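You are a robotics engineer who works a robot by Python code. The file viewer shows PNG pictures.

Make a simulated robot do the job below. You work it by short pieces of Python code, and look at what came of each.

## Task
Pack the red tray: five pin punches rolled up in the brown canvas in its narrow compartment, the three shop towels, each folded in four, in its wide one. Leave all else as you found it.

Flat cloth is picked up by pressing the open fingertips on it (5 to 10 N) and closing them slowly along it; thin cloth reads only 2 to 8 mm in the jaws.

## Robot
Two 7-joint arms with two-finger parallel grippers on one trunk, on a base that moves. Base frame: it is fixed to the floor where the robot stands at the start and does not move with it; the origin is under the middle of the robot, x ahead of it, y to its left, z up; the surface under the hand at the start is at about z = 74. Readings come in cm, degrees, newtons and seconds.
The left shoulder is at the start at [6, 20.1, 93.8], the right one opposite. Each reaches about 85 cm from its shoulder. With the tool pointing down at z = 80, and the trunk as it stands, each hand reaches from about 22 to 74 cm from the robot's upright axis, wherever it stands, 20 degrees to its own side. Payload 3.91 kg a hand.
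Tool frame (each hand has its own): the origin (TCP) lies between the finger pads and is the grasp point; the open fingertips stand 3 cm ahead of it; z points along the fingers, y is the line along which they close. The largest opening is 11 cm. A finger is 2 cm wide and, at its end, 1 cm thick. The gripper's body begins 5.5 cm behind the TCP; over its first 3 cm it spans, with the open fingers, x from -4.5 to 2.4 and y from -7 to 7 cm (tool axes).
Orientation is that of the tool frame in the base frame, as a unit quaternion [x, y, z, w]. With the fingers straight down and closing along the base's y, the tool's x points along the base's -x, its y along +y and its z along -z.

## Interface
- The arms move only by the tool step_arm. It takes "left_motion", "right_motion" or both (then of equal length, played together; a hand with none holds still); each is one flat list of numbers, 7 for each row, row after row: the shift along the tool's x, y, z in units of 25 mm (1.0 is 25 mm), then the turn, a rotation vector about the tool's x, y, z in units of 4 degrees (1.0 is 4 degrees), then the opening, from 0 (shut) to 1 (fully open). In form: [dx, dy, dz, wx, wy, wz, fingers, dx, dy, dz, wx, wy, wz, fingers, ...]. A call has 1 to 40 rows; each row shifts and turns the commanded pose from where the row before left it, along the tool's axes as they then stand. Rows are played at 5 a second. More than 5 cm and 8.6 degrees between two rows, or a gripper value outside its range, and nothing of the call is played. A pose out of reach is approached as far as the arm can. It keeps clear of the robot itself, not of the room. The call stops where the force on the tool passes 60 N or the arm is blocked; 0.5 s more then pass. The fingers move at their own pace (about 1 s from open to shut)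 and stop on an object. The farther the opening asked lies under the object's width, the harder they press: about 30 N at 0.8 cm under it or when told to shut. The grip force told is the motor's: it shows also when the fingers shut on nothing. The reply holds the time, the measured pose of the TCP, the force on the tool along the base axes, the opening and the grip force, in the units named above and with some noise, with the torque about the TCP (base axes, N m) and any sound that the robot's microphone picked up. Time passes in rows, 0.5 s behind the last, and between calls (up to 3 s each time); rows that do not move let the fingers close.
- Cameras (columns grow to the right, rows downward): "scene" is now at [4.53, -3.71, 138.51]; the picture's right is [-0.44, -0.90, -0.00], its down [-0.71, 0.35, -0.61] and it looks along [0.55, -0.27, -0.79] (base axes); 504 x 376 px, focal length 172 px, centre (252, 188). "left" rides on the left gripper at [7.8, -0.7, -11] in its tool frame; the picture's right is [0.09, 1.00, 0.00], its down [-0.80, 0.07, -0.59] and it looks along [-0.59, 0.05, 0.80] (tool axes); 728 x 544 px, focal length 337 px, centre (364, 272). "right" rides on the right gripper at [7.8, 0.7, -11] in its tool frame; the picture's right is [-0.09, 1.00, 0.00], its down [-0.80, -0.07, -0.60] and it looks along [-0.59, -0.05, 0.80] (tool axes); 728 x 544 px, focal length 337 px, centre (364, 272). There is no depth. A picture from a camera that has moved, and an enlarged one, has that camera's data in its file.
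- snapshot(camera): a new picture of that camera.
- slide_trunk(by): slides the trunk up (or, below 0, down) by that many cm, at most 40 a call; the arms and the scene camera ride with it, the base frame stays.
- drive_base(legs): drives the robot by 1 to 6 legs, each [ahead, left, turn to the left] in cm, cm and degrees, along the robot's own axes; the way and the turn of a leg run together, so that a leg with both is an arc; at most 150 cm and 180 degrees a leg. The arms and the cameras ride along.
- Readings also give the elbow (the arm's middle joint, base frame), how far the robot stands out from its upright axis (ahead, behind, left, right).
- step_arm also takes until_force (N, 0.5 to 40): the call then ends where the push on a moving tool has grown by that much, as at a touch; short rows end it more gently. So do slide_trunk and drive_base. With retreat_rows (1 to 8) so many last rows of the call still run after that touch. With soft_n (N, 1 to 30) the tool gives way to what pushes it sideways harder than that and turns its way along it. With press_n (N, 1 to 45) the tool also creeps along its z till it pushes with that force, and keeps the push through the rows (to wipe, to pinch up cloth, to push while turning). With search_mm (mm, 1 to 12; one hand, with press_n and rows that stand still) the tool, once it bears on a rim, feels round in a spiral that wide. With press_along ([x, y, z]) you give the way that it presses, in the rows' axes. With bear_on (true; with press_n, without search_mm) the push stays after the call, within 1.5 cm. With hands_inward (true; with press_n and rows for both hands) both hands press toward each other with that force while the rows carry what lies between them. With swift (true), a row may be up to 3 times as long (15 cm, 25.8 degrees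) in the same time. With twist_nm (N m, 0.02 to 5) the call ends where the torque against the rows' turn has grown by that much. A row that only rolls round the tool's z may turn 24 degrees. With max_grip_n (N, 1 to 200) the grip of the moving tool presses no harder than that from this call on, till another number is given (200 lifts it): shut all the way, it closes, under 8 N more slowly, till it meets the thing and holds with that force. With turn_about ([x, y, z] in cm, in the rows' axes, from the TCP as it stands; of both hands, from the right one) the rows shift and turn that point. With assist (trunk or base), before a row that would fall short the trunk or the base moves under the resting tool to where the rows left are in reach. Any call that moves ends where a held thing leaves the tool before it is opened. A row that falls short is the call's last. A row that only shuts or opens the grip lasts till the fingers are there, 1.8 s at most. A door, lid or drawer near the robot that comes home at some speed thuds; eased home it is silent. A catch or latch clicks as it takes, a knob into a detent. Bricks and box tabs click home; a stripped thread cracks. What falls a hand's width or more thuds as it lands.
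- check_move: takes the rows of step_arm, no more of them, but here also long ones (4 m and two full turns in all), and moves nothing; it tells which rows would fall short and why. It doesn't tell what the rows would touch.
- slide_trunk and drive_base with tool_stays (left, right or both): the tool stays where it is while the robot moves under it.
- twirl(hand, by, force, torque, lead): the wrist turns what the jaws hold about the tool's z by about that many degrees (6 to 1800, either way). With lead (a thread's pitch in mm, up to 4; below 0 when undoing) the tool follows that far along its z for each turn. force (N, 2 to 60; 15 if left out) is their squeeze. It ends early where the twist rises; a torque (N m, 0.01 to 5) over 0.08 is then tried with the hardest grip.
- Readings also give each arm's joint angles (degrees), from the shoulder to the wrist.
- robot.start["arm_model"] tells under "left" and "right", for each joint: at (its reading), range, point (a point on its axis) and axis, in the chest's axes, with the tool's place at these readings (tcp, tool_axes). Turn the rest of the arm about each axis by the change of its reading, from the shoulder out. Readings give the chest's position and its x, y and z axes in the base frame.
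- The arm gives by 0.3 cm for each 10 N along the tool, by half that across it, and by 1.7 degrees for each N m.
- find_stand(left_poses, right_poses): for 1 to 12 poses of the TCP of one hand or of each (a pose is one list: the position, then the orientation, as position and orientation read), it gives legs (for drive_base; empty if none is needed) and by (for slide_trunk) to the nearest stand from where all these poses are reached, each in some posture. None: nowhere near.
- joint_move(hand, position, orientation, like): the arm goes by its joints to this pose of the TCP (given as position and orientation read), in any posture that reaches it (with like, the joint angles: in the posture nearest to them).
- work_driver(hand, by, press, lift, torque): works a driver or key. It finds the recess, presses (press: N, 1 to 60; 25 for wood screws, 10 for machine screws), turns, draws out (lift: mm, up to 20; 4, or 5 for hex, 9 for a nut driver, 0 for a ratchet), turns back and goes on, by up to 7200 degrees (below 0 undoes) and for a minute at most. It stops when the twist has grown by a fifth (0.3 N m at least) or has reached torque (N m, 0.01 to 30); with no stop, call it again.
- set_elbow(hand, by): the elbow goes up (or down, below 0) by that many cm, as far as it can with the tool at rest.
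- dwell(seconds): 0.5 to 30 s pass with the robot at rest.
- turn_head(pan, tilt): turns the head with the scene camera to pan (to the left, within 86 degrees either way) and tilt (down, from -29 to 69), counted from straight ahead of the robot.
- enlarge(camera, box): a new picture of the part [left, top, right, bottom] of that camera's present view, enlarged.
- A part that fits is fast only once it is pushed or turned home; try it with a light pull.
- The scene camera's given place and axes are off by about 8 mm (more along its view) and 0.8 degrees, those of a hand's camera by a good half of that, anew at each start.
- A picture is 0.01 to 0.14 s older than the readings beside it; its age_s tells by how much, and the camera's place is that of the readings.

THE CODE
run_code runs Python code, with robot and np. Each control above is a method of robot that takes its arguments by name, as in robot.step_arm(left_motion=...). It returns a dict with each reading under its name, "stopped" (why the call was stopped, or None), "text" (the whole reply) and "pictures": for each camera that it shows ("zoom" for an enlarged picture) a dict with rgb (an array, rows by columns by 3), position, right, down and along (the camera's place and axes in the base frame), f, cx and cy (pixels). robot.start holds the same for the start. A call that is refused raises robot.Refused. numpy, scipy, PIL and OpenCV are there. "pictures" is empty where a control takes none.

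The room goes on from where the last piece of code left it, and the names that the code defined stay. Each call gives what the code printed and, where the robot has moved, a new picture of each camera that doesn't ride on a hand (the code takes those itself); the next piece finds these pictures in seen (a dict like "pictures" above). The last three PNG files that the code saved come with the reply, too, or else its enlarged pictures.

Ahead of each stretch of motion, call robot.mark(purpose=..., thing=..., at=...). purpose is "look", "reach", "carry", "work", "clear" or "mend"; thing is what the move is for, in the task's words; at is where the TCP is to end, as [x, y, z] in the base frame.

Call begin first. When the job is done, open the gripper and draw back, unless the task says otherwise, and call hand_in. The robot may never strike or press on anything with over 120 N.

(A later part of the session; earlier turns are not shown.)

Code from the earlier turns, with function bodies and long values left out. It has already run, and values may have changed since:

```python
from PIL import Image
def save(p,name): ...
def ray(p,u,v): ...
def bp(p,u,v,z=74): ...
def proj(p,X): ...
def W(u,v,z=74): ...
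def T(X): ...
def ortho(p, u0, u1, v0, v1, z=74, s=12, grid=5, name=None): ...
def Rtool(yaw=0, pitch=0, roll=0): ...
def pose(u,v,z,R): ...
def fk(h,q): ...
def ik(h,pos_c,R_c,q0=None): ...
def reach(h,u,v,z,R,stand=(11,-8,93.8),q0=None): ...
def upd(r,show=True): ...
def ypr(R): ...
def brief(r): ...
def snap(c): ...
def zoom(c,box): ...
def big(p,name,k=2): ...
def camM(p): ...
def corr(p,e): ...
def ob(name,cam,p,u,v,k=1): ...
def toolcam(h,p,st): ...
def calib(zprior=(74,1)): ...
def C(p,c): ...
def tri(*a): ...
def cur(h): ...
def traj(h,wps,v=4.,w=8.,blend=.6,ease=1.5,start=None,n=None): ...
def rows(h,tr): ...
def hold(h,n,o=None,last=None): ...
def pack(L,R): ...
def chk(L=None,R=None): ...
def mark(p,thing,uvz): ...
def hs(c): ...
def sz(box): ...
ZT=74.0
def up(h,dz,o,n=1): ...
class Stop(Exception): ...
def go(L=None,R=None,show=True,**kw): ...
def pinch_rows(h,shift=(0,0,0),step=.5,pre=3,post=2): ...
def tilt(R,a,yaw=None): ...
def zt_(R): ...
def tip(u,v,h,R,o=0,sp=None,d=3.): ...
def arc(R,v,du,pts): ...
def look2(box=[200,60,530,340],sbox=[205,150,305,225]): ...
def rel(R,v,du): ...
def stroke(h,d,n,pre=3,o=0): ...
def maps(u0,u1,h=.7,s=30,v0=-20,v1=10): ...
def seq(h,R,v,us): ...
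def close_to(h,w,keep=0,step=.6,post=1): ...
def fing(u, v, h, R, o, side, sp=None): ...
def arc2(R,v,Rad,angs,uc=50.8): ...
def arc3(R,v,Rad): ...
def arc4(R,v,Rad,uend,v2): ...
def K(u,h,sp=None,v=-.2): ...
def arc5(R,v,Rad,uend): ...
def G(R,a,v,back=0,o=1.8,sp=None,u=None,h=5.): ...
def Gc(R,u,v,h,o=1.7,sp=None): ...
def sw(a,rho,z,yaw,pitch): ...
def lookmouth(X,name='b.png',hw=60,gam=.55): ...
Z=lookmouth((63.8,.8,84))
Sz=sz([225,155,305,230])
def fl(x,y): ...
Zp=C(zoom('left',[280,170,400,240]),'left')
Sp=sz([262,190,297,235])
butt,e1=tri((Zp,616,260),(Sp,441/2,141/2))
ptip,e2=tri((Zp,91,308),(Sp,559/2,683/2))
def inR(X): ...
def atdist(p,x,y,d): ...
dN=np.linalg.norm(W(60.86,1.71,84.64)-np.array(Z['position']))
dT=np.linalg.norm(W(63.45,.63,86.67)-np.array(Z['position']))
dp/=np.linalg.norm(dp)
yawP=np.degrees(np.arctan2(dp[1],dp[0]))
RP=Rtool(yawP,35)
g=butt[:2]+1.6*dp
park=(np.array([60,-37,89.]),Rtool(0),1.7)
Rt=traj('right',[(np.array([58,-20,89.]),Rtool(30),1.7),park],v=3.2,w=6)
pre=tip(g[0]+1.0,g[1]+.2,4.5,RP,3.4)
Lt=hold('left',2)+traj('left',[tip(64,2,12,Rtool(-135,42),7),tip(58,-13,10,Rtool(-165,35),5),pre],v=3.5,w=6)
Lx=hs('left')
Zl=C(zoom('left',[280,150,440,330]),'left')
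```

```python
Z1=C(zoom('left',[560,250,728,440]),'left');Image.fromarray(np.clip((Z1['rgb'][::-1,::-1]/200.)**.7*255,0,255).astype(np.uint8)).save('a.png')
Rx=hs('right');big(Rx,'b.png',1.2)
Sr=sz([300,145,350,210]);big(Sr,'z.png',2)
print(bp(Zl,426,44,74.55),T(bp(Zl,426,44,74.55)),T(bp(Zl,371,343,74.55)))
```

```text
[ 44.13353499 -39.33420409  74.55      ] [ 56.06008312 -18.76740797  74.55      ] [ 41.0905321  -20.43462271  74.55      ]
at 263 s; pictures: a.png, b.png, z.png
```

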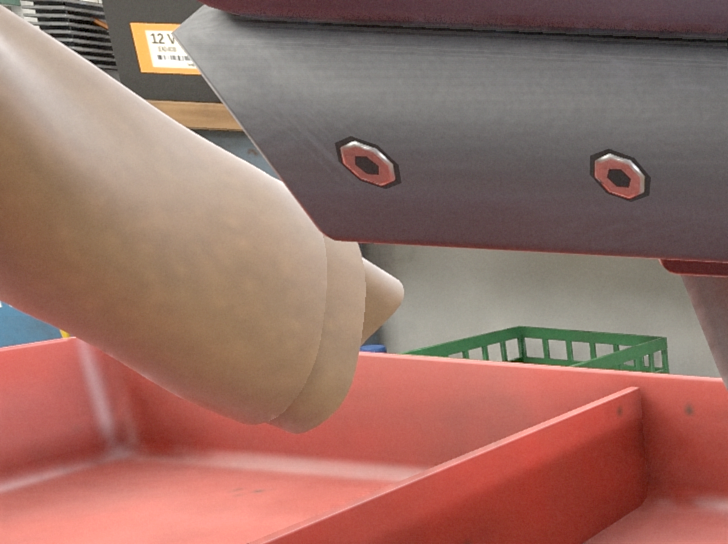

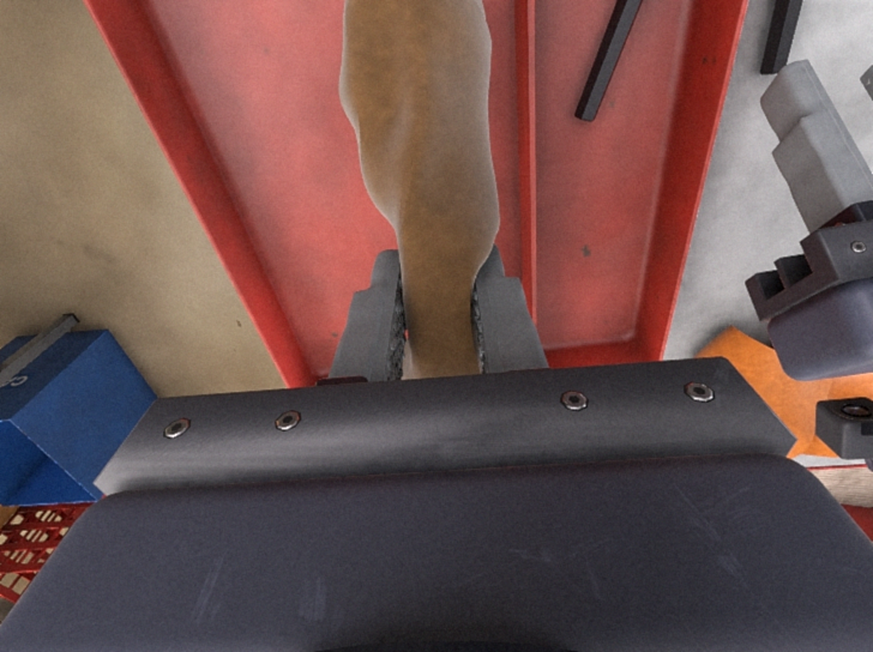

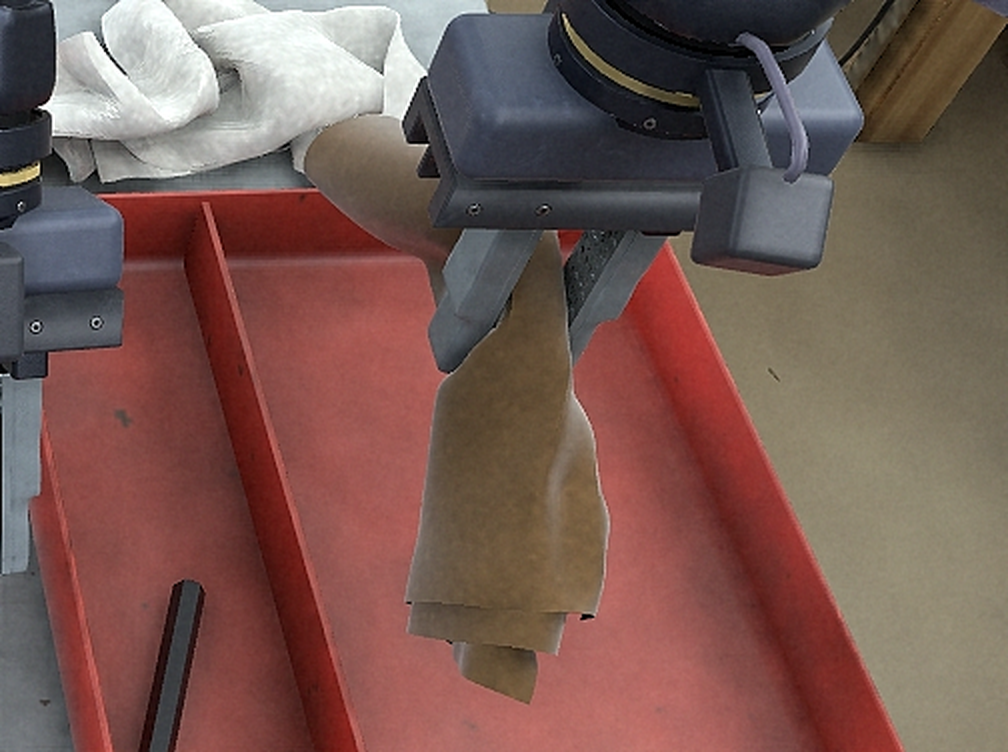

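```python
butt=np.array([56.1,-18.75]);ptip=np.array([41.15,-20.4]);dp=(ptip-butt)/np.linalg.norm(ptip-butt);yawP=np.degrees(np.arctan2(dp[1],dp[0]))
RP=Rtool(yawP,35);g=butt+1.65*dp
w=tip(g[0],g[1],.6,RP,2.8)
mark('mend','pin punch that slid out',w[0])
go(traj('left',[w],v=1.5),None,until_force=5)
Lt=close_to('left',0,step=.7,post=3)
go(Lt,None,max_grip_n=35)
Zl=C(zoom('left',[280,150,440,330]),'left');Image.fromarray(Zl['rgb']).save('b.png')
```

```text
t=264.9 stop=None
 left: uvz=[ 56.17 -18.7   77.08] z=[-0.57 -0.06 -0.82] y=[ 0.11 -0.99 -0.01] F=[0.9 0.4 0.8] w=2.72 g=0.1 q=[-20, 77, 21, 50, -14, 92, -131]
 right: uvz=[ 60.01 -37.07  88.82] z=[-0. -0. -1.] y=[ 0.  1. -0.] F=[ 0.2  0.1 -2.8] w=2.4 g=22.2 q=[-17, 28, -31, 89, -7, 64, -7] 
  ["left joints allow a turn about the tool's z of: [50.0, -330.0]"] chest z 93.73
t=267.1 stop=None
 left: uvz=[ 56.16 -18.71  77.09] z=[-0.56 -0.06 -0.82] y=[ 0.11 -0.99  0.  ] F=[0.7 0.5 0.6] w=1.12 g=30.1 q=[-20, 77, 21, 51, -14, 92, -131]
 right: uvz=[ 60.01 -37.07  88.82] z=[-0. -0. -1.] y=[ 0.  1. -0.] F=[ 0.3  0.1 -2.9] w=2.4 g=21.9 q=[-17, 28, -31, 89, -7, 64, -7] 
  ["left joints allow a turn about the tool's z of: [50.0, -330.0]"] chest z 93.73
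at 267 s; pictures: scene, b.png
```

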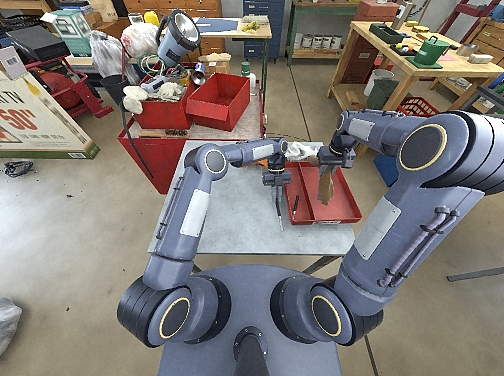

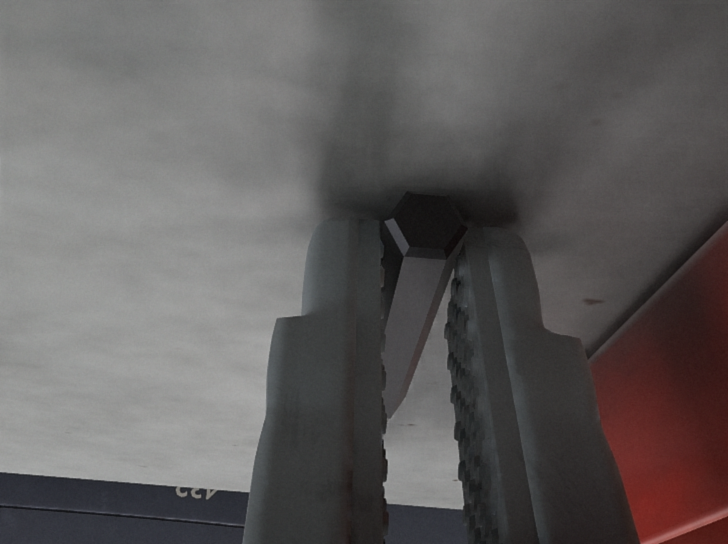

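```python
RI=Rtool(-90,35)
Lt=traj('left',[tip(g[0],g[1]+.5,3.0,RP,0,1.5),tip(57,-6,6,Rtool(-150,35),0),tip(56,12,5,Rtool(-112,35),0),tip(54.9,21.5,3.2,RI,0)],v=3.5,w=6)
R80=Rtool(80)
Rt=traj('right',[(np.array([56,-25,88.]),Rtool(35),1.7),(np.array([52.5,-10,84.5]),Rtool(75),1.7),(np.array([53,-7.5,81.]),R80,1.7,1.6),(np.array([55,-5,78.7]),R80,1.7,1.4)],v=3.0,w=6)
Rt=hold('right',6)+Rt
print(len(Lt),len(Rt));chk(Lt,Rt)
for a,b in zip(*pack(Lt,Rt)): print(a[0].round(1),(a[0]+3*zt_(a[1])+13.3*T(a[1].apply([-np.cos(np.radians(35)),0,np.sin(np.radians(35))]))).round(1),b[0].round(1),(b[0]+T(b[1].apply([-10,2.4,2]))).round(1))
```

```text
18 26
26 rows: every row is in reach
[ 56.2 -18.6  77.6] [ 41.3 -20.3  75. ] [ 60.  -37.1  88.8] [ 70.  -34.7  86.8]
[ 56.2 -18.1  78.8] [ 41.3 -19.9  76.3] [ 60.  -37.1  88.8] [ 70.  -34.7  86.8]
[ 56.5 -16.3  79.8] [ 41.7 -18.9  77.3] [ 60.  -37.1  88.8] [ 70.  -34.7  86.8]
[ 57.  -13.4  80.6] [ 42.5 -17.3  78.1] [ 60.  -37.1  88.8] [ 70.  -34.7  86.8]
[ 57.6 -10.3  81.3] [ 43.5 -15.6  78.8] [ 60.  -37.1  88.8] [ 70.  -34.7  86.8]
[58.1 -7.2 82. ] [ 44.6 -13.8  79.5] [ 60.  -37.1  88.8] [ 70.  -34.7  86.8]
[58.3 -4.2 82.3] [ 45.6 -12.2  79.8] [ 59.8 -36.4  88.8] [ 69.7 -33.7  86.8]
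[58.1 -1.4 82.3] [ 46.2 -10.5  79.8] [ 59.2 -34.6  88.6] [ 68.8 -30.9  86.6]
[57.8  1.4 82.1] [46.9 -8.9 79.6] [ 58.5 -32.5  88.5] [ 67.7 -27.9  86.5]
[57.6  4.2 82. ] [47.7 -7.1 79.5] [ 57.8 -30.5  88.4] [ 66.5 -25.   86.4]
[57.3  7.  81.8] [48.6 -5.2 79.4] [ 57.2 -28.5  88.2] [ 65.2 -22.2  86.2]
[57.   9.8 81.7] [49.6 -3.3 79.2] [ 56.5 -26.5  88.1] [ 63.9 -19.3  86.1]
[56.7 12.6 81.5] [50.6 -1.2 79. ] [ 55.9 -24.4  87.8] [ 62.5 -16.6  85.8]
[56.3 15.2 81.1] [51.6  0.9 78.7] [ 55.4 -22.3  87.4] [ 61.1 -13.8  85.4]
[55.9 17.7 80.7] [52.6  3.  78.2] [ 54.8 -20.1  86.8] [ 59.7 -11.   84.8]
[55.5 20.1 80.2] [53.6  5.2 77.8] [ 54.3 -17.9  86.3] [58.3 -8.4 84.3]
[55.  22.4 79.8] [54.6  7.4 77.4] [ 53.8 -15.7  85.8] [56.8 -5.8 83.8]
[54.9 23.2 79.7] [54.9  8.2 77.2] [ 53.3 -13.5  85.3] [55.2 -3.4 83.3]
[54.9 23.2 79.7] [54.9  8.2 77.2] [ 52.8 -11.4  84.8] [53.8 -1.1 82.8]
[54.9 23.2 79.7] [54.9  8.2 77.2] [52.6 -9.7 83.9] [52.8  0.5 81.9]
[54.9 23.2 79.7] [54.9  8.2 77.2] [52.8 -8.7 82.7] [52.6  1.6 80.7]
[54.9 23.2 79.7] [54.9  8.2 77.2] [53.  -7.8 81.5] [52.5  2.4 79.5]
[54.9 23.2 79.7] [54.9  8.2 77.2] [53.5 -6.9 80.5] [52.9  3.3 78.5]
[54.9 23.2 79.7] [54.9  8.2 77.2] [54.1 -6.1 79.7] [53.5  4.2 77.7]
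[54.9 23.2 79.7] [54.9  8.2 77.2] [54.8 -5.3 79. ] [54.1  5.  77. ]
[54.9 23.2 79.7] [54.9  8.2 77.2] [55.  -5.  78.7] [54.4  5.3 76.7]
at 267 s; pictures: scene
```

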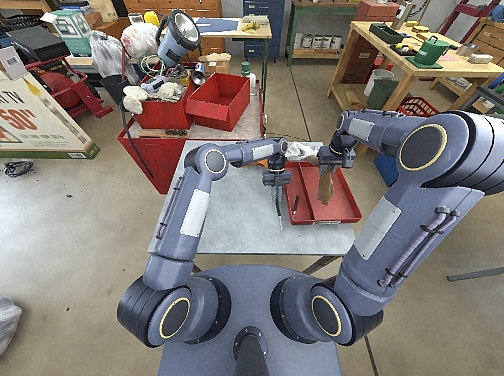

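```python
Lt=traj('left',[tip(g[0],g[1]+.5,3.0,RP,0,1.5),tip(57,-5,6,Rtool(-150,35),0),tip(56,14,5,Rtool(-112,35),0),tip(54.9,24.5,3.0,RI,0)],v=3.6,w=6)
Rt=traj('right',[(np.array([56,-24,89.]),Rtool(40),1.7),(np.array([52.5,-9.5,88.3]),Rtool(77),1.7),(np.array([53,-4.5,81.5]),R80,1.7,2.2),(np.array([55,-2,78.7]),R80,1.7,1.5)],v=3.0,w=6)
Rt=hold('right',6)+Rt
mark('mend','pin punch and canvas roll',Lt[-1][0])
go(Lt,Rt)
Lx=hs('left');big(Lx,'a.png',1.2)
Zl=C(zoom('left',[310,190,430,330]),'left');Image.fromarray(np.clip((Zl['rgb'][::-1,::-1]/190.)**.6*255,0,255).astype(np.uint8)).save('b.png')
Sz=sz([185,160,290,230]);big(Sz,'z.png',2)
```

```text
t=273.8 stop=None
 left: uvz=[54.94 26.29 79.5 ] z=[-0.01 -0.57 -0.82] y=[ 1.    0.   -0.01] F=[0.1 0.  0.2] w=1.12 g=30.2 q=[36, 33, 8, 90, 9, 65, -124]
 right: uvz=[54.89 -1.93 78.87] z=[ 0.  0. -1.] y=[-0.98  0.17  0.  ] F=[ 0.2  0.3 -2. ] w=2.4 g=21.9 q=[-39, 52, -6, 90, -15, 51, -34] 
  ["left joints allow a turn about the tool's z of: [100.0, -330.0]", "right joints allow a turn about the tool's z of: [260.0, -160.0]"] chest z 93.7
at 274 s; pictures: scene, a.png, b.png, z.png
```

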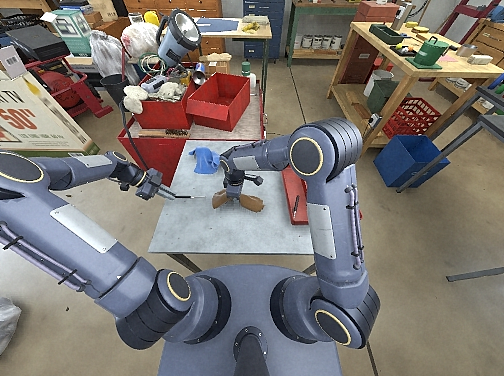

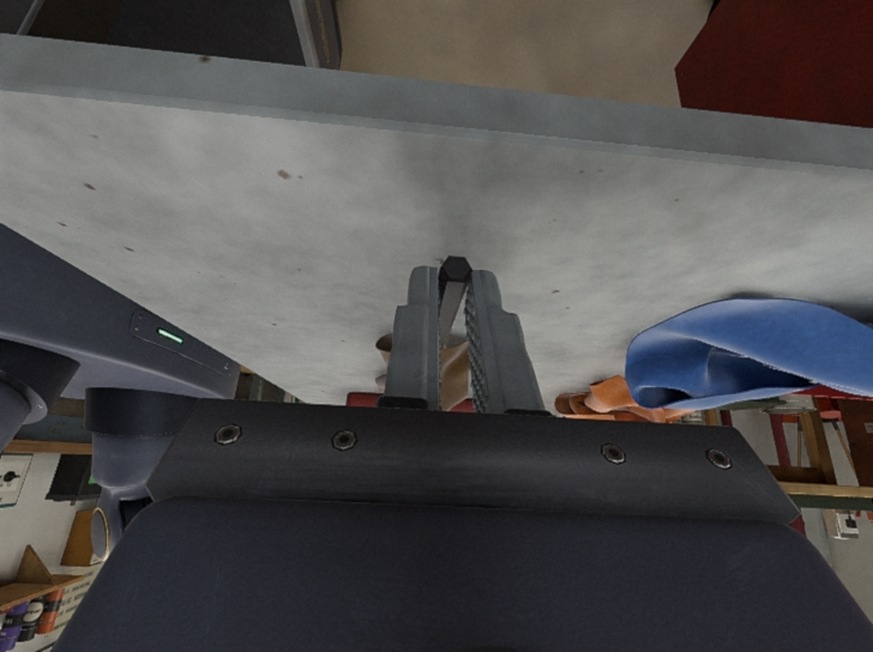

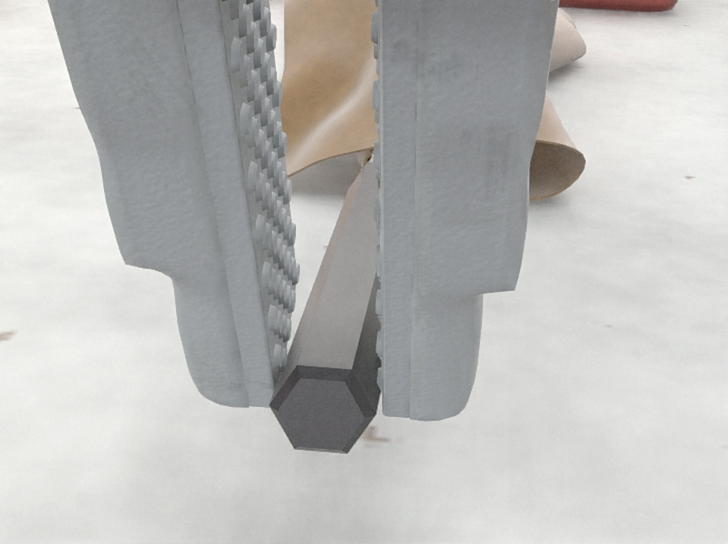

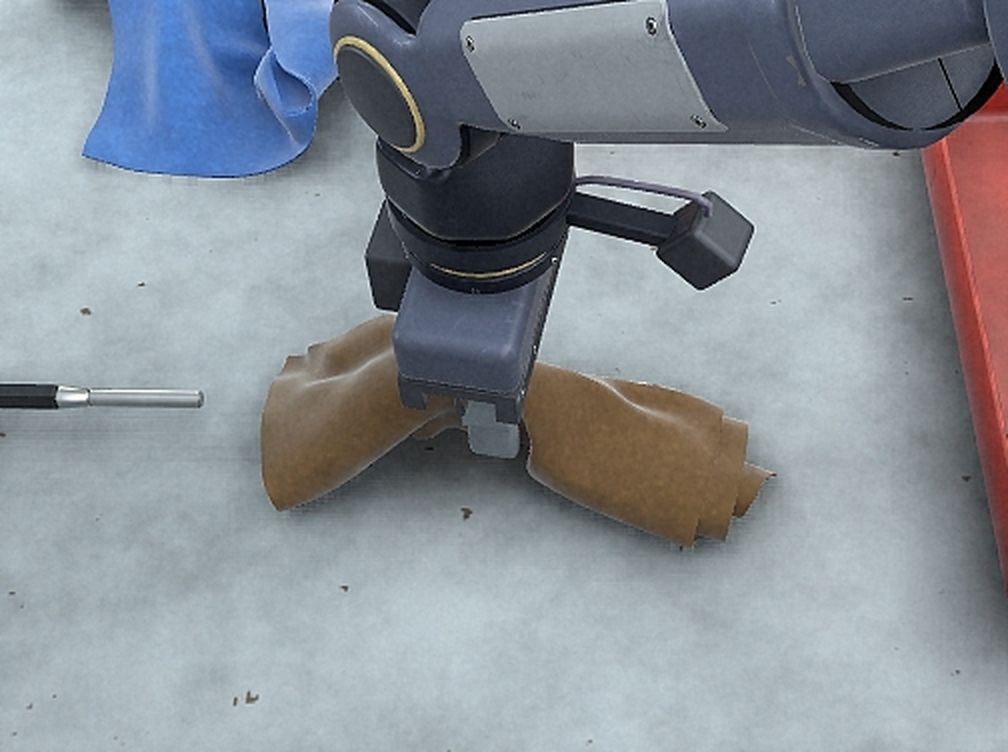

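```python
Sz=sz([150,165,270,235]);ortho(Sz,44,64,-16,28,z=ZT+2,s=28,grid=2,name='z.png')
Sz2=sz([195,180,245,220]);big(Sz2,'a.png',2)
pL,RLc=cur('left');print(pL+3*zt_(RLc))
def flz(x,y): return 728-x,544-y
print(tri((Zl,*flz(585,160)),(Sz2,0,0)))
```

```text
[54.91630162 24.56763282 77.04208502]
(array([55.46, 17.09, 80.55]), np.float64(4.69))
at 274 s; pictures: z.png, a.png
```

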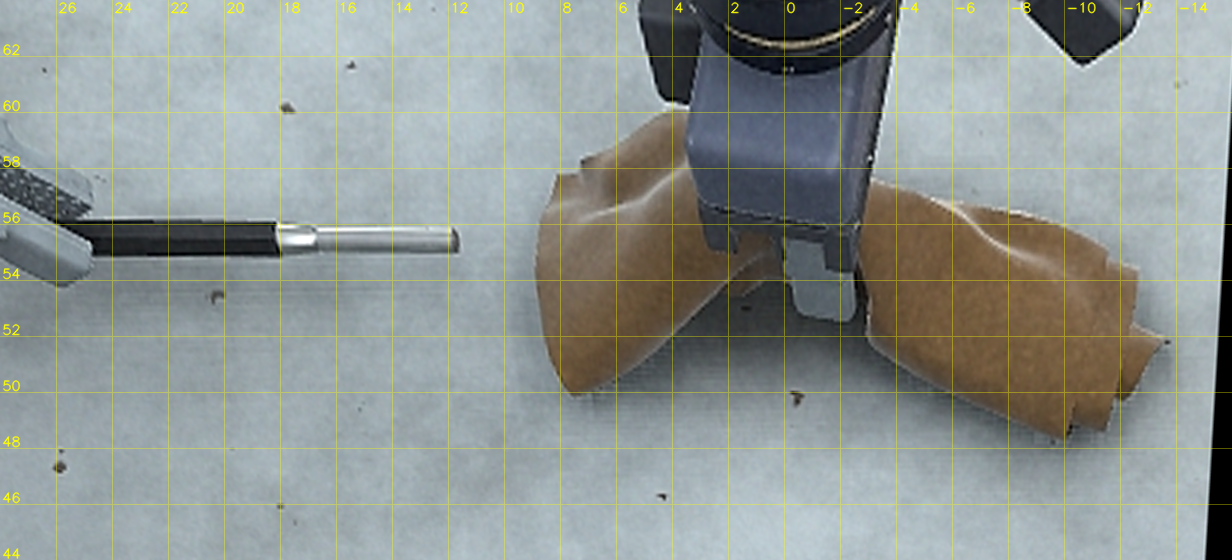

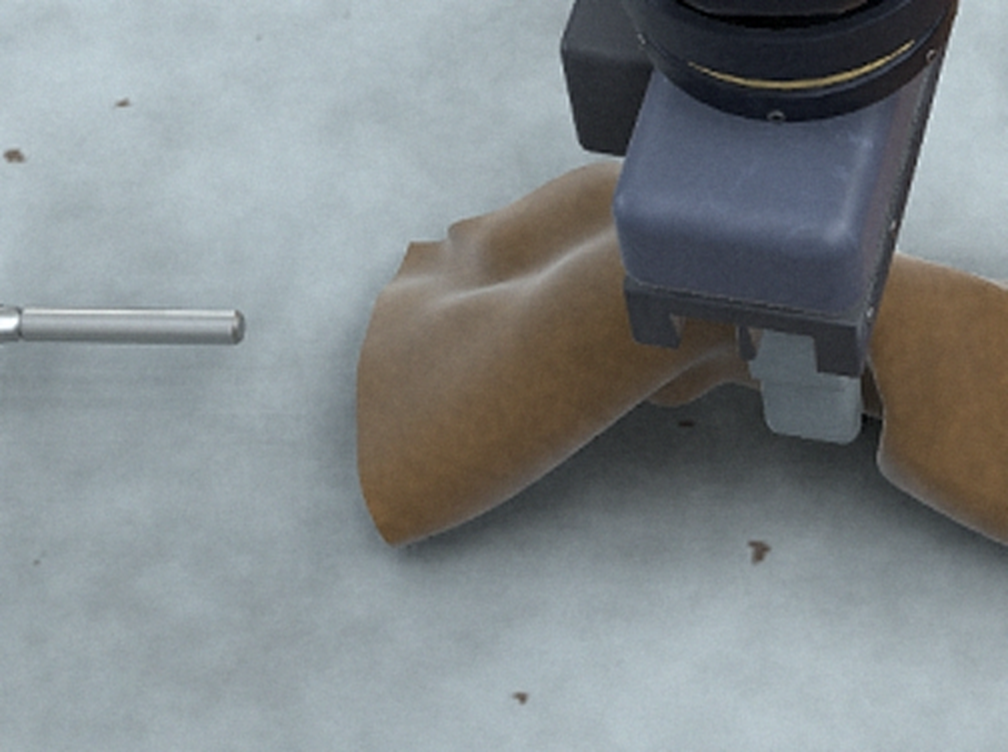

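```python
yI=-76;RI=Rtool(yI,35);dI=np.array([np.cos(np.radians(yI)),np.sin(np.radians(yI))]);nI=np.array([-dI[1],dI[0]])
M=np.array([51.9,7.8])
gp=M-dI*(13.3+2.2)-nI*.6
w=tip(gp[0],gp[1],1.3,RI,0)
mark('mend','pin punch',w[0])
go(traj('left',[w],v=2.5,w=5),None)
def slit(name='b.png',box=[320,220,420,330],gam=.55):
    Z=C(zoom('left',box),'left')
    im=np.mean([zoom('left',box)['rgb'].astype(float) for i in range(4)],0)[::-1,::-1]
    g=np.clip((im/175)**gam*255,0,255).astype(np.uint8)
    Image.fromarray(g).resize((g.shape[1]*3//2,g.shape[0]*3//2),Image.LANCZOS).save(name);return Z
Zl=slit()
Sz=sz([150,165,270,235]);ortho(Sz,44,64,-16,28,z=ZT+1.5,s=28,grid=2,name='z.png')
```

```text
t=275.3 stop=None
 left: uvz=[47.1  24.27 77.75] z=[ 0.14 -0.55 -0.82] y=[ 0.97  0.24 -0.  ] F=[0.3 0.1 0. ] w=1.12 g=29.9 q=[44, 23, 8, 113, 18, 48, -127]
 right: uvz=[54.89 -1.94 78.86] z=[ 0.  0. -1.] y=[-0.98  0.17  0.  ] F=[ 0.2  0.3 -2.1] w=2.4 g=22.0 q=[-39, 52, -6, 90, -15, 51, -34] 
  ["left joints allow a turn about the tool's z of: [120.0, -340.0]"] chest z 93.7
at 275 s; pictures: scene, b.png, z.png
```

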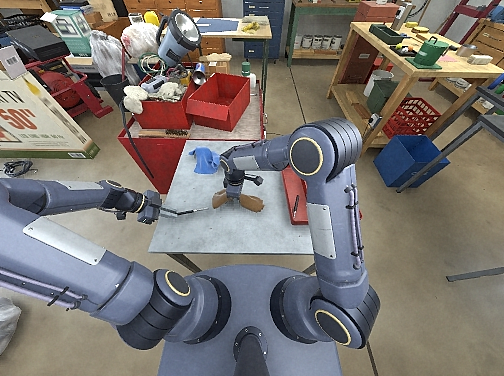

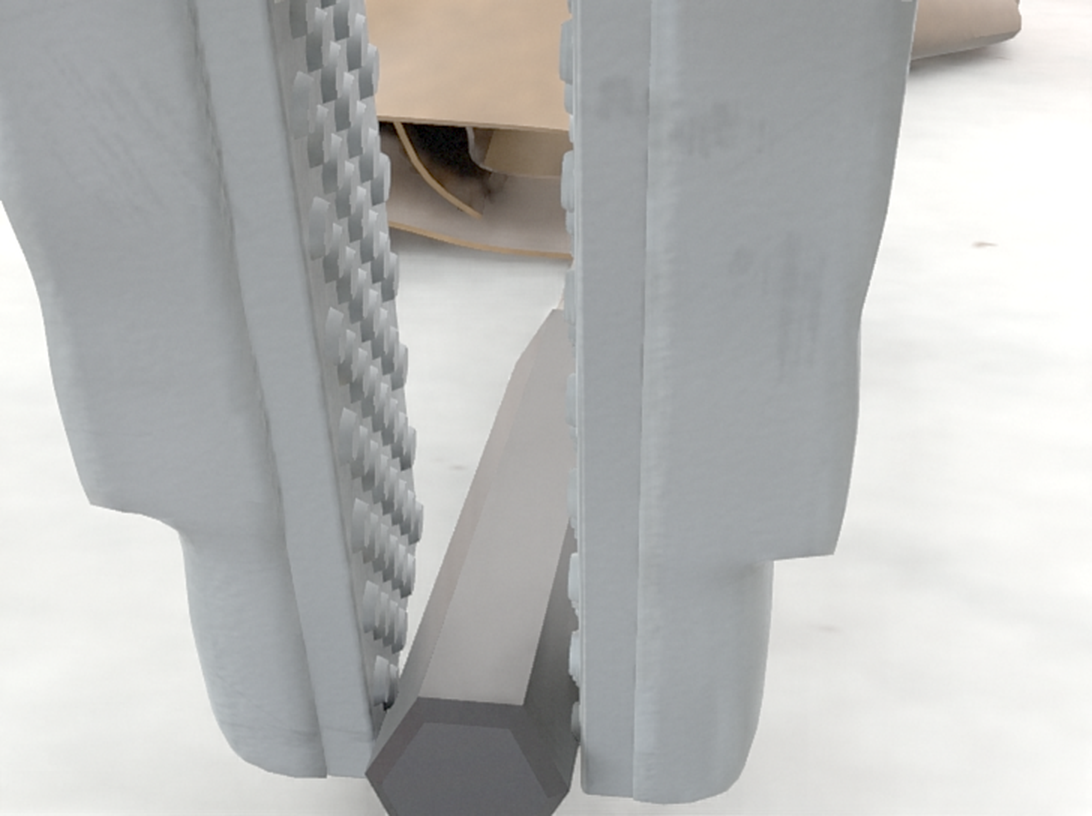

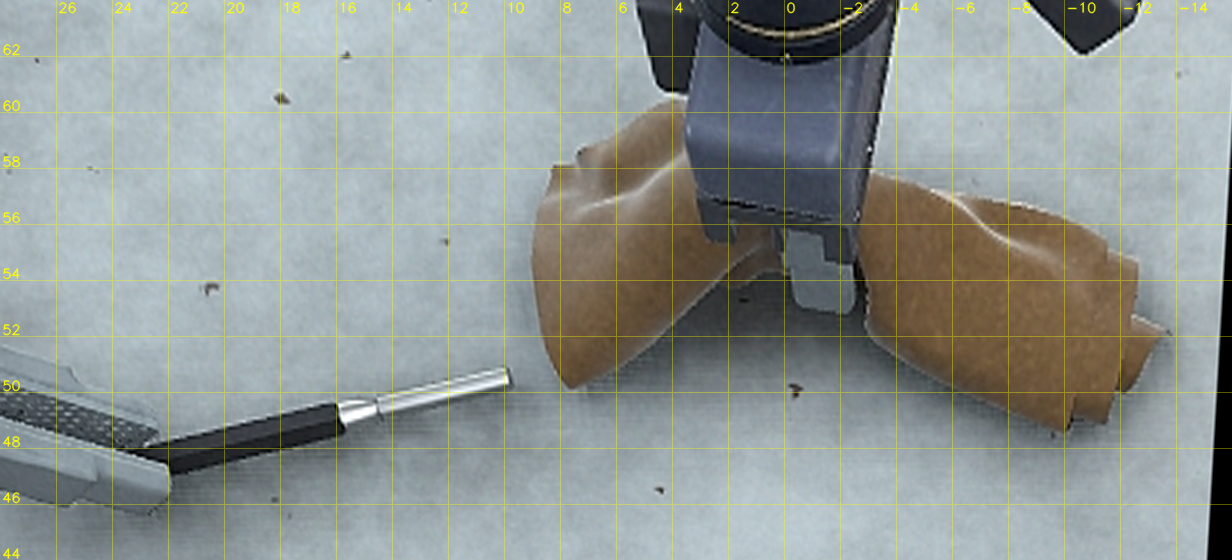

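```python
def atv(p,x,y,v):
    o=T(np.array(p['position']));d=T(ray(p,x,y));return (o+d*(v-o[1])/d[1]).round(2)
for nm,xy,v in [('floor',(530,257),8.3),('top',(530,127),8.6),('inner floor',(540,177),7.3),('septum',(475,150),7.3),('hem',(480,213),7.8),('hemtop',(398,125),7.8),('body end top',(540,322),16.2)]:
    print(nm,atv(Zl,*fl(*xy),v))
pL,RLc=cur('left');ft=pL+3*zt_(RLc);print(ft,ft+13.3*np.r_[dI,0])
Rx=hs('right');big(Rx,'a.png',1.2)
```

```text
floor [52.39  8.3  74.09]
top [52.35  8.6  75.79]
inner floor [52.64  7.3  74.87]
septum [53.53  7.3  75.12]
hem [53.25  7.8  74.44]
hemtop [54.39  7.8  75.45]
body end top [49.57 16.2  75.74]
[47.50750353 22.6053507  75.28556617] [50.72506475  9.70041754 75.28556617]
at 275 s; pictures: a.png
```

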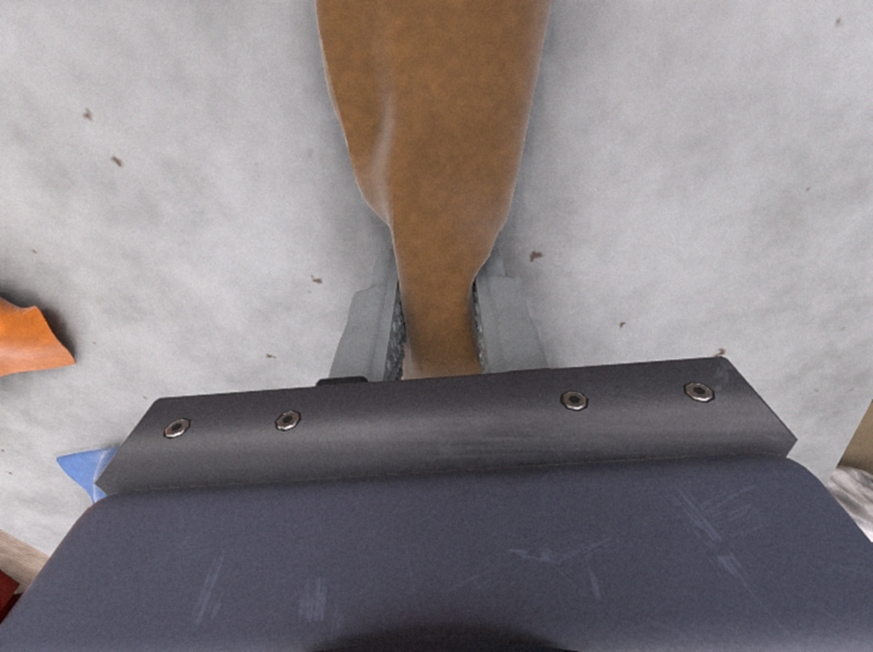

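```python
pR,RRc=cur('right');pL,RLc=cur('left')
Rt=traj('right',[(pR+[-1.0,-.2,2.2],RRc,1.7)],v=1.0)
Lt=traj('left',[(pL+[-.3,0,1.2],RLc,0)],n=len(Rt))
mark('mend','canvas roll',Rt[-1][0])
go(Lt,Rt)
Zl=slit()
Sz=sz([150,165,270,235]);ortho(Sz,44,64,-16,28,z=ZT+3,s=28,grid=2,name='z.png')
```

```text
t=276.3 stop=None
 left: uvz=[46.78 24.33 78.94] z=[ 0.14 -0.55 -0.82] y=[ 0.97  0.24 -0.  ] F=[ 0.6  0.2 -0.8] w=1.12 g=30.3 q=[44, 21, 8, 113, 17, 50, -126]
 right: uvz=[53.89 -2.18 81.02] z=[ 0.  0. -1.] y=[-0.98  0.17 -0.  ] F=[ 0.2  0.2 -3.3] w=2.4 g=22.6 q=[-40, 49, -6, 91, -15, 53, -34] 
  ["left joints allow a turn about the tool's z of: [120.0, -340.0]", "right joints allow a turn about the tool's z of: [260.0, -160.0]"] chest z 93.7
at 277 s; pictures: scene, b.png, z.png
```

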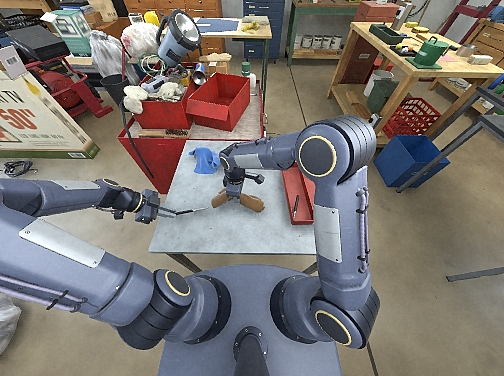

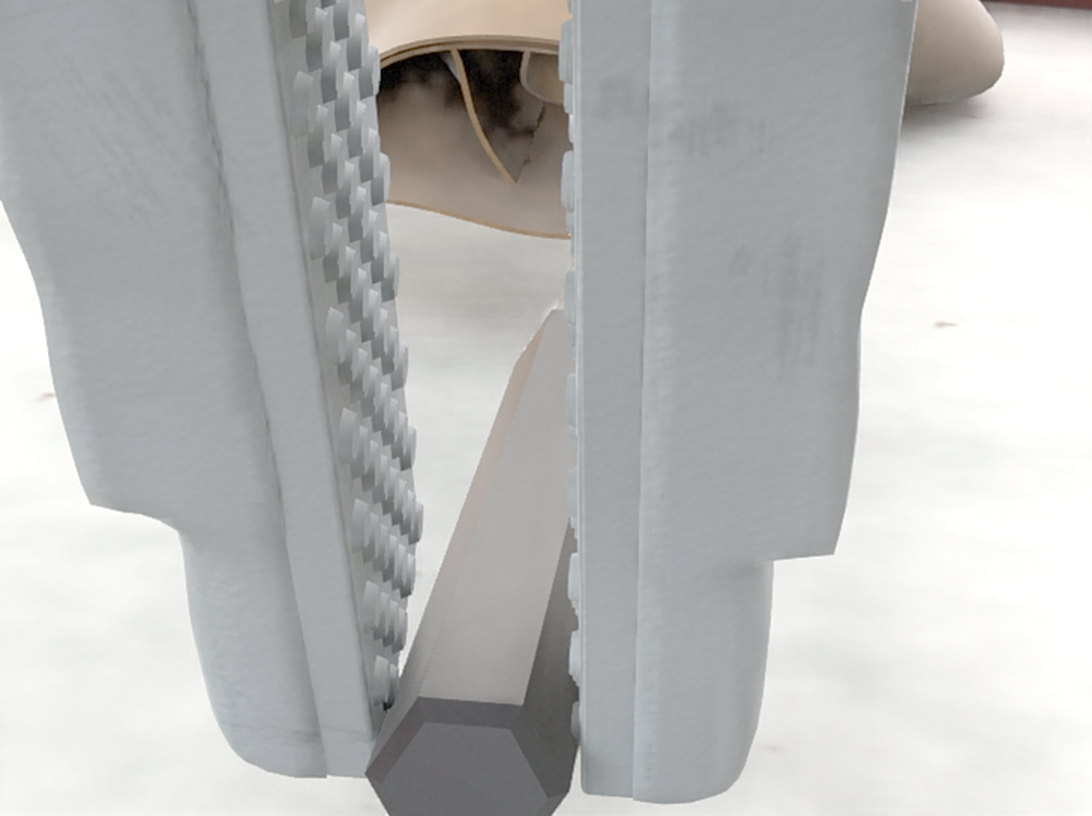

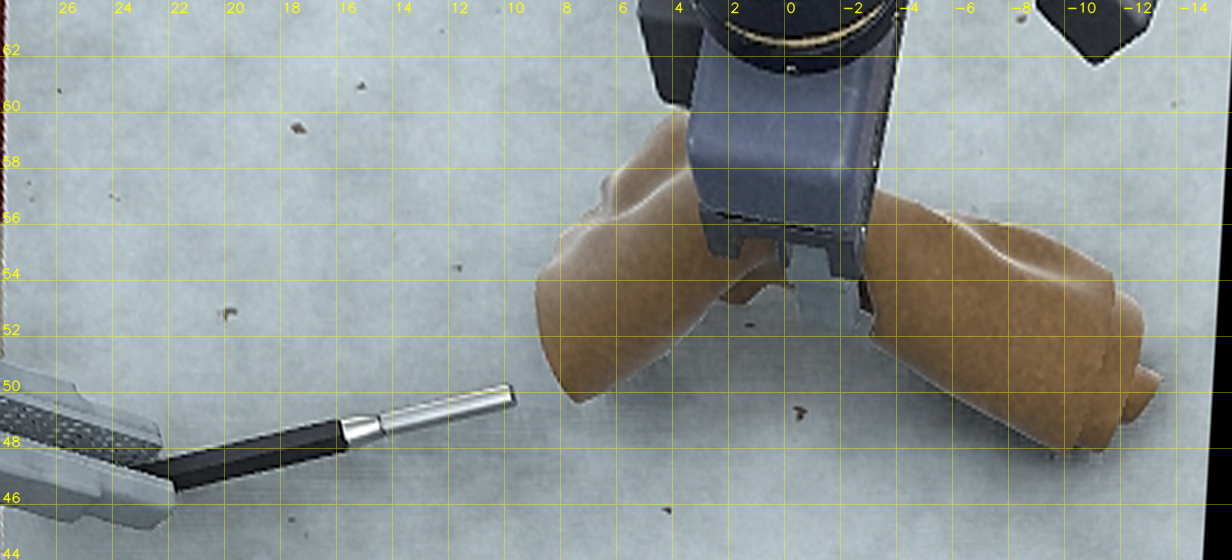

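```python
for nm,xy,v in [('floor',(550,237),8.0),('top',(550,40),8.4),('inner top',(550,49),8.1),('inner floor',(555,103),7.0),('septum',(525,75),7.0),('hem',(515,183),7.8),('hemtop',(455,52),7.8),('body end top',(540,322),16.2)]:
    X=atv(Zl,*fl(*xy),v);print(nm,X,inR(X).round(2))
pL,RLc=cur('left');ft=pL+3*zt_(RLc);print(ft,ft+13.3*np.r_[dI,0])
```

```text
floor [51.9   8.   75.46] [-9.67  3.73  5.57]
top [51.87  8.4  78.  ] [-10.06   3.82   3.03]
inner top [51.97  8.1  77.84] [-9.79  3.67  3.19]
inner floor [52.24  7.   76.94] [-8.75  3.22  4.09]
septum [52.65  7.   77.26] [-8.82  2.81  3.77]
hem [52.46  7.8  76.05] [-9.57  3.14  4.98]
hemtop [53.31  7.8  77.62] [-9.72  2.3   3.41]
body end top [49.25 16.2  76.9 ] [-17.29   7.75   4.14]
[47.18842745 22.66443075 76.47556617] [50.40598866  9.75949759 76.47556617]
at 277 s; pictures: none, as the robot has not moved
```

```python
pL,RLc=cur('left')
d3=np.r_[dI,0];n3=np.r_[nI,0]
Lt=traj('left',[(pL-0.45*n3+0.6*d3+[0,0,.85],RLc,0)],v=.8)
mark('mend','pin punch',Lt[-1][0])
go(Lt,None)
Zl=slit(box=[335,255,400,315])
Sz=sz([150,165,270,235]);ortho(Sz,44,64,-16,28,z=ZT+3.3,s=28,grid=2,name='z.png')
pL,RLc=cur('left');ft=pL+3*zt_(RLc);print(ft,ft+13.3*np.r_[dI,0],proj(Zl,W(*(ft+13.3*d3))))
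```

```text
t=277.5 stop=None
 left: uvz=[46.54 23.6  79.73] z=[ 0.14 -0.55 -0.82] y=[ 0.97  0.24 -0.  ] F=[ 0.7  0.5 -0.4] w=1.12 g=29.6 q=[43, 19, 8, 115, 18, 50, -125]
 right: uvz=[53.91 -2.18 81.  ] z=[ 0.  0. -1.] y=[-0.98  0.17 -0.  ] F=[ 0.2  0.4 -3.2] w=2.4 g=22.3 q=[-40, 49, -6, 91, -15, 53, -34] 
  ["left joints allow a turn about the tool's z of: [50.0, -340.0]"] chest z 93.7
[46.94421531 21.93961323 77.26556617] [50.16177653  9.03468007 77.26556617] [290.07609933 431.80570254]
at 277 s; pictures: scene, b.png, z.png
```

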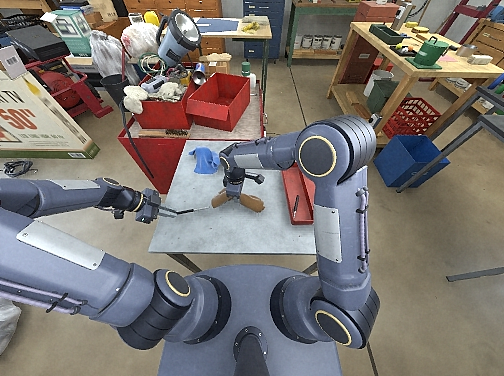

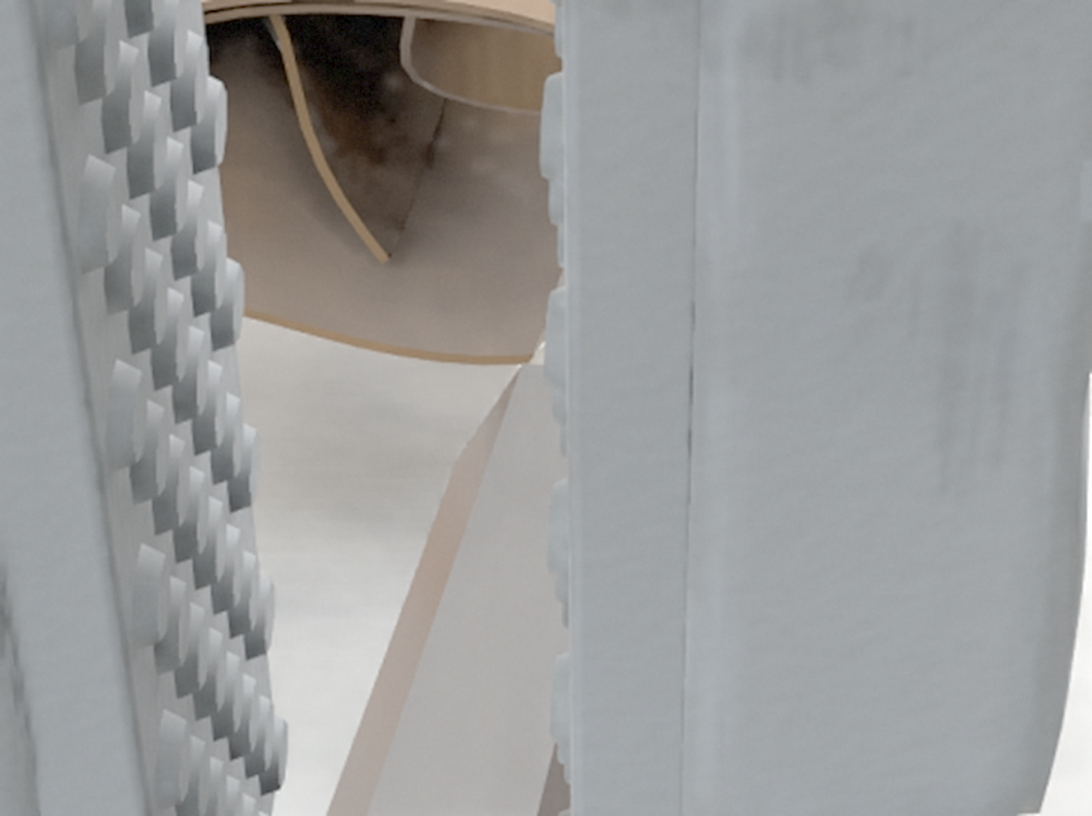

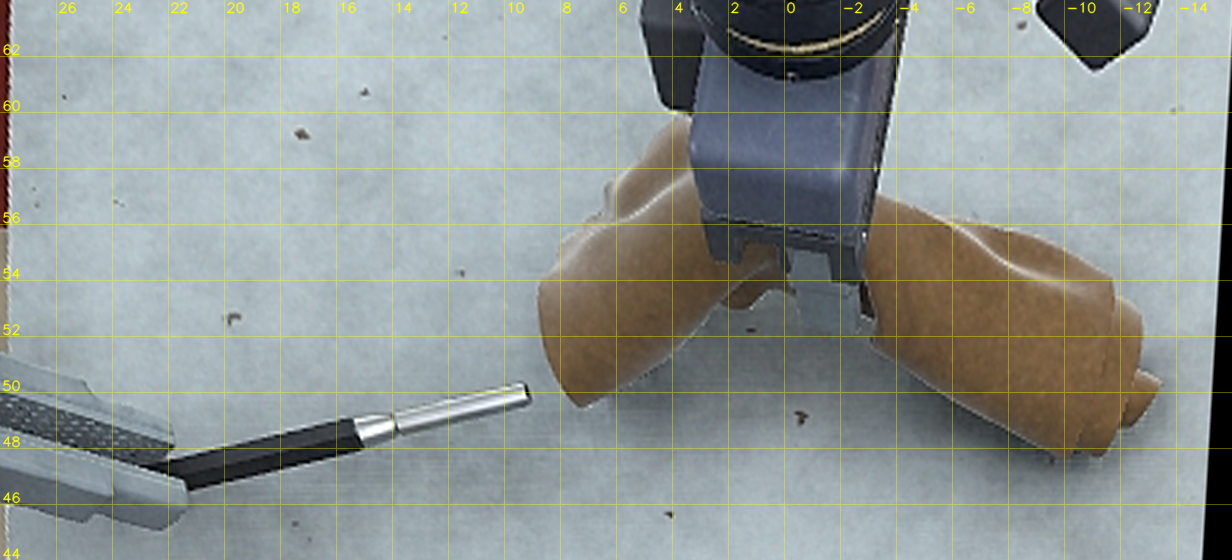

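```python
pR,RRc=cur('right');pL,RLc=cur('left')
piv=pR+1.5*zt_(RRc);R2=Rtool(80,20)
Rt=traj('right',[(piv-1.5*zt_(R2),R2,1.7)],w=4.5)
Lt=traj('left',[(pL-.5*d3+[0,0,3.0],RLc,0)],n=len(Rt))
mark('mend','canvas roll',Rt[-1][0])
go(Lt,Rt)
Zl=slit(box=[325,255,410,335])
Sz=sz([150,165,270,235]);ortho(Sz,44,64,-16,28,z=ZT+6.5,s=28,grid=2,name='z.png')
pL,RLc=cur('left');ft=pL+3*zt_(RLc);q=proj(Zl,W(*(ft+13.3*d3)));print(ft,ft+13.3*d3,(728-q[0])*1.5,(544-q[1])*1.5,Zl['f']*1.5/30)
```

```text
t=279.1 stop=None
 left: uvz=[46.43 24.1  82.78] z=[ 0.13 -0.56 -0.82] y=[ 0.97  0.24 -0.  ] F=[ 1.   0.4 -0.6] w=1.12 g=30.1 q=[43, 15, 8, 113, 17, 55, -123]
 right: uvz=[53.79 -2.64 81.  ] z=[ 0.06  0.33 -0.94] y=[-0.98  0.17  0.  ] F=[-0.2  0.4 -1.9] w=2.4 g=22.7 q=[-26, 42, 4, 103, -8, 33, -45] 
  ["left joints allow a turn about the tool's z of: [50.0, -310.0]", "right joints allow a turn about the tool's z of: [270.0, -170.0]"] chest z 93.7
[46.83392238 22.43377603 80.31794473] [50.05148359  9.52884287 80.31794473] 629.5839225175162 328.6585605678812 114.57000000000001
at 279 s; pictures: scene, b.png, z.png
```

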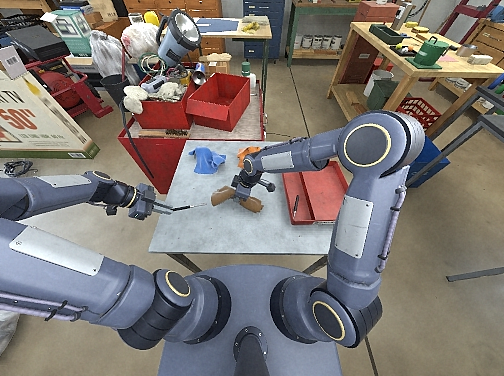

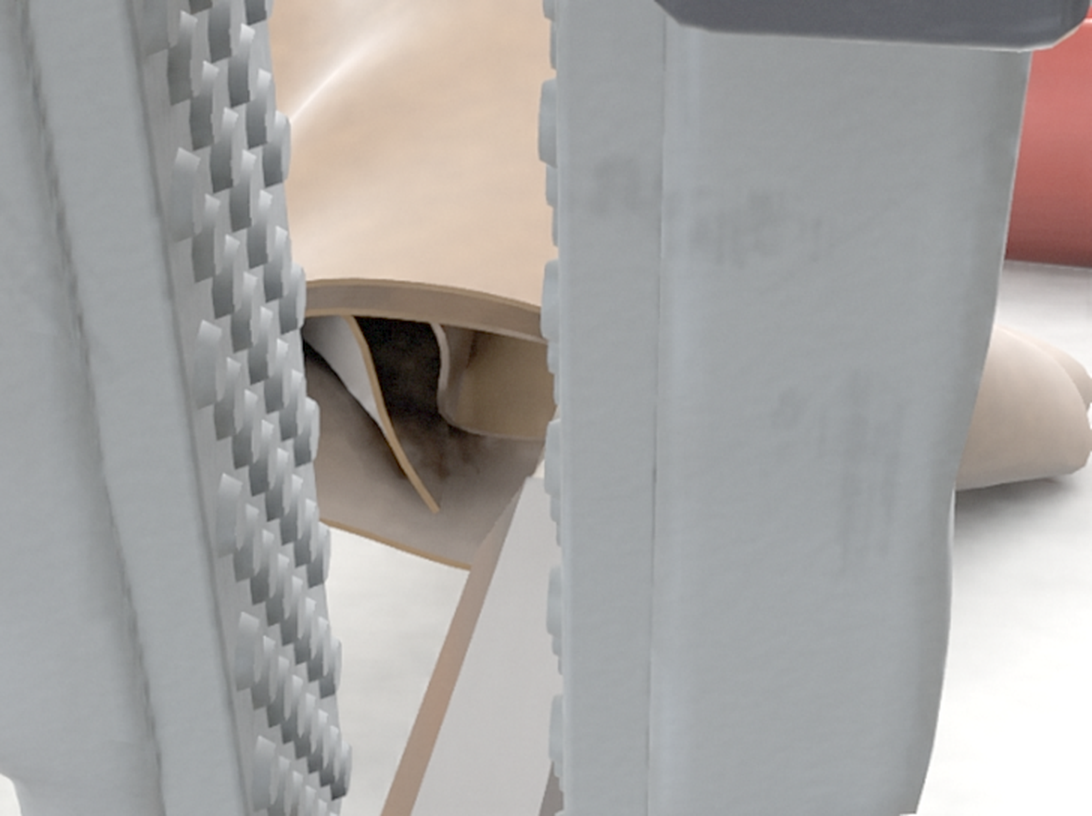

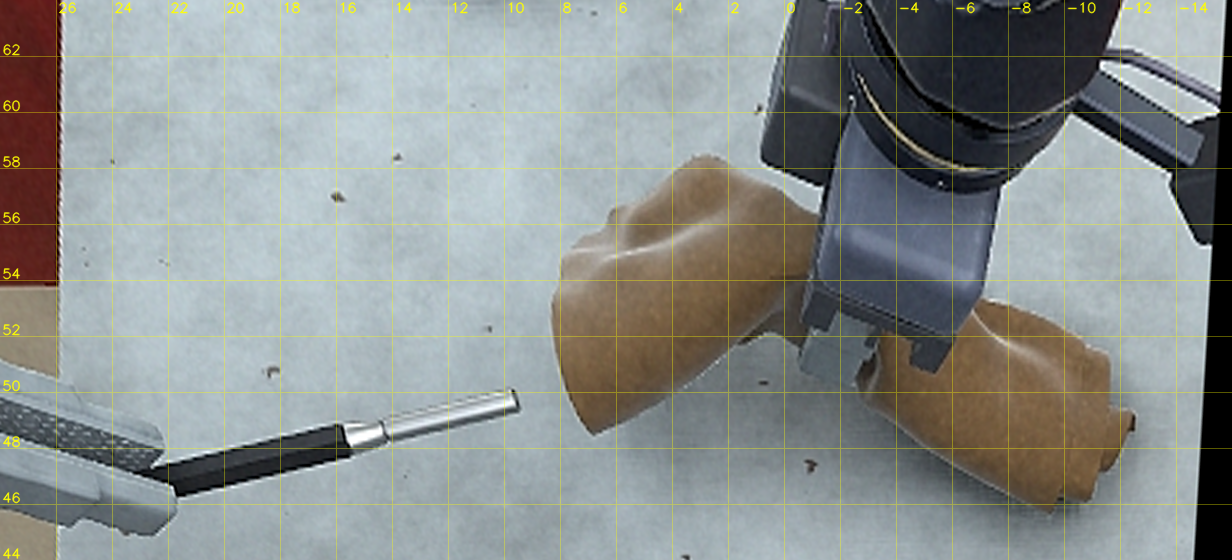

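```python
for nm,xy,v in [('inner top',(500,330),8.0),('inner top R',(546,342),7.9),('inner floor',(530,439),6.6),('inner floor',(530,439),7.2),('septum',(442,385),6.6),('septum',(442,385),7.2),('outer floor',(470,568),7.6),('body end top',(535,477),16.0),('body end corner',(530,477),16.0)]:
    X=atv(Zl,*fl(*xy),v);print(nm,X,inR(X).round(2))
for s in [6.9]:
    for dz in [.55]:
        for dy in [.32,-.32]:
            q=proj(Zl,W(*(ft+s*d3+[0,0,dz-.05]+dy*n3)));print((728-q[0])*1.5,(544-q[1])*1.5)
Sz2=sz([185,180,235,218]);big(Sz2,'a.png',2)
print(proj(Sz2,W(*(ft+13.3*d3)))*2,proj(Sz2,W(*(ft+6.9*d3)))*2)
```

```text
inner top [51.72  8.   79.77] [-9.11  3.88  4.58]
inner top R [51.31  7.9  79.69] [-8.92  4.27  4.6 ]
inner floor [51.85  6.6  78.39] [-7.37  3.51  5.42]
inner floor [51.65  7.2  78.56] [-7.95  3.81  5.45]
septum [52.76  6.6  78.81] [-7.66  2.61  5.08]
septum [52.54  7.2  78.97] [-8.23  2.94  5.12]
outer floor [52.06  7.6  77.36] [-7.98  3.48  6.74]
body end top [48.72 16.   80.89] [-16.41   8.22   6.02]
body end corner [48.76 16.   80.89] [-16.42   8.18   6.03]
530.5988289078691 478.818143653762
627.1222119551103 484.9073179103839
[445.43244676 458.46214045] [112.38802131 525.05379729]
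at 279 s; pictures: a.png
```

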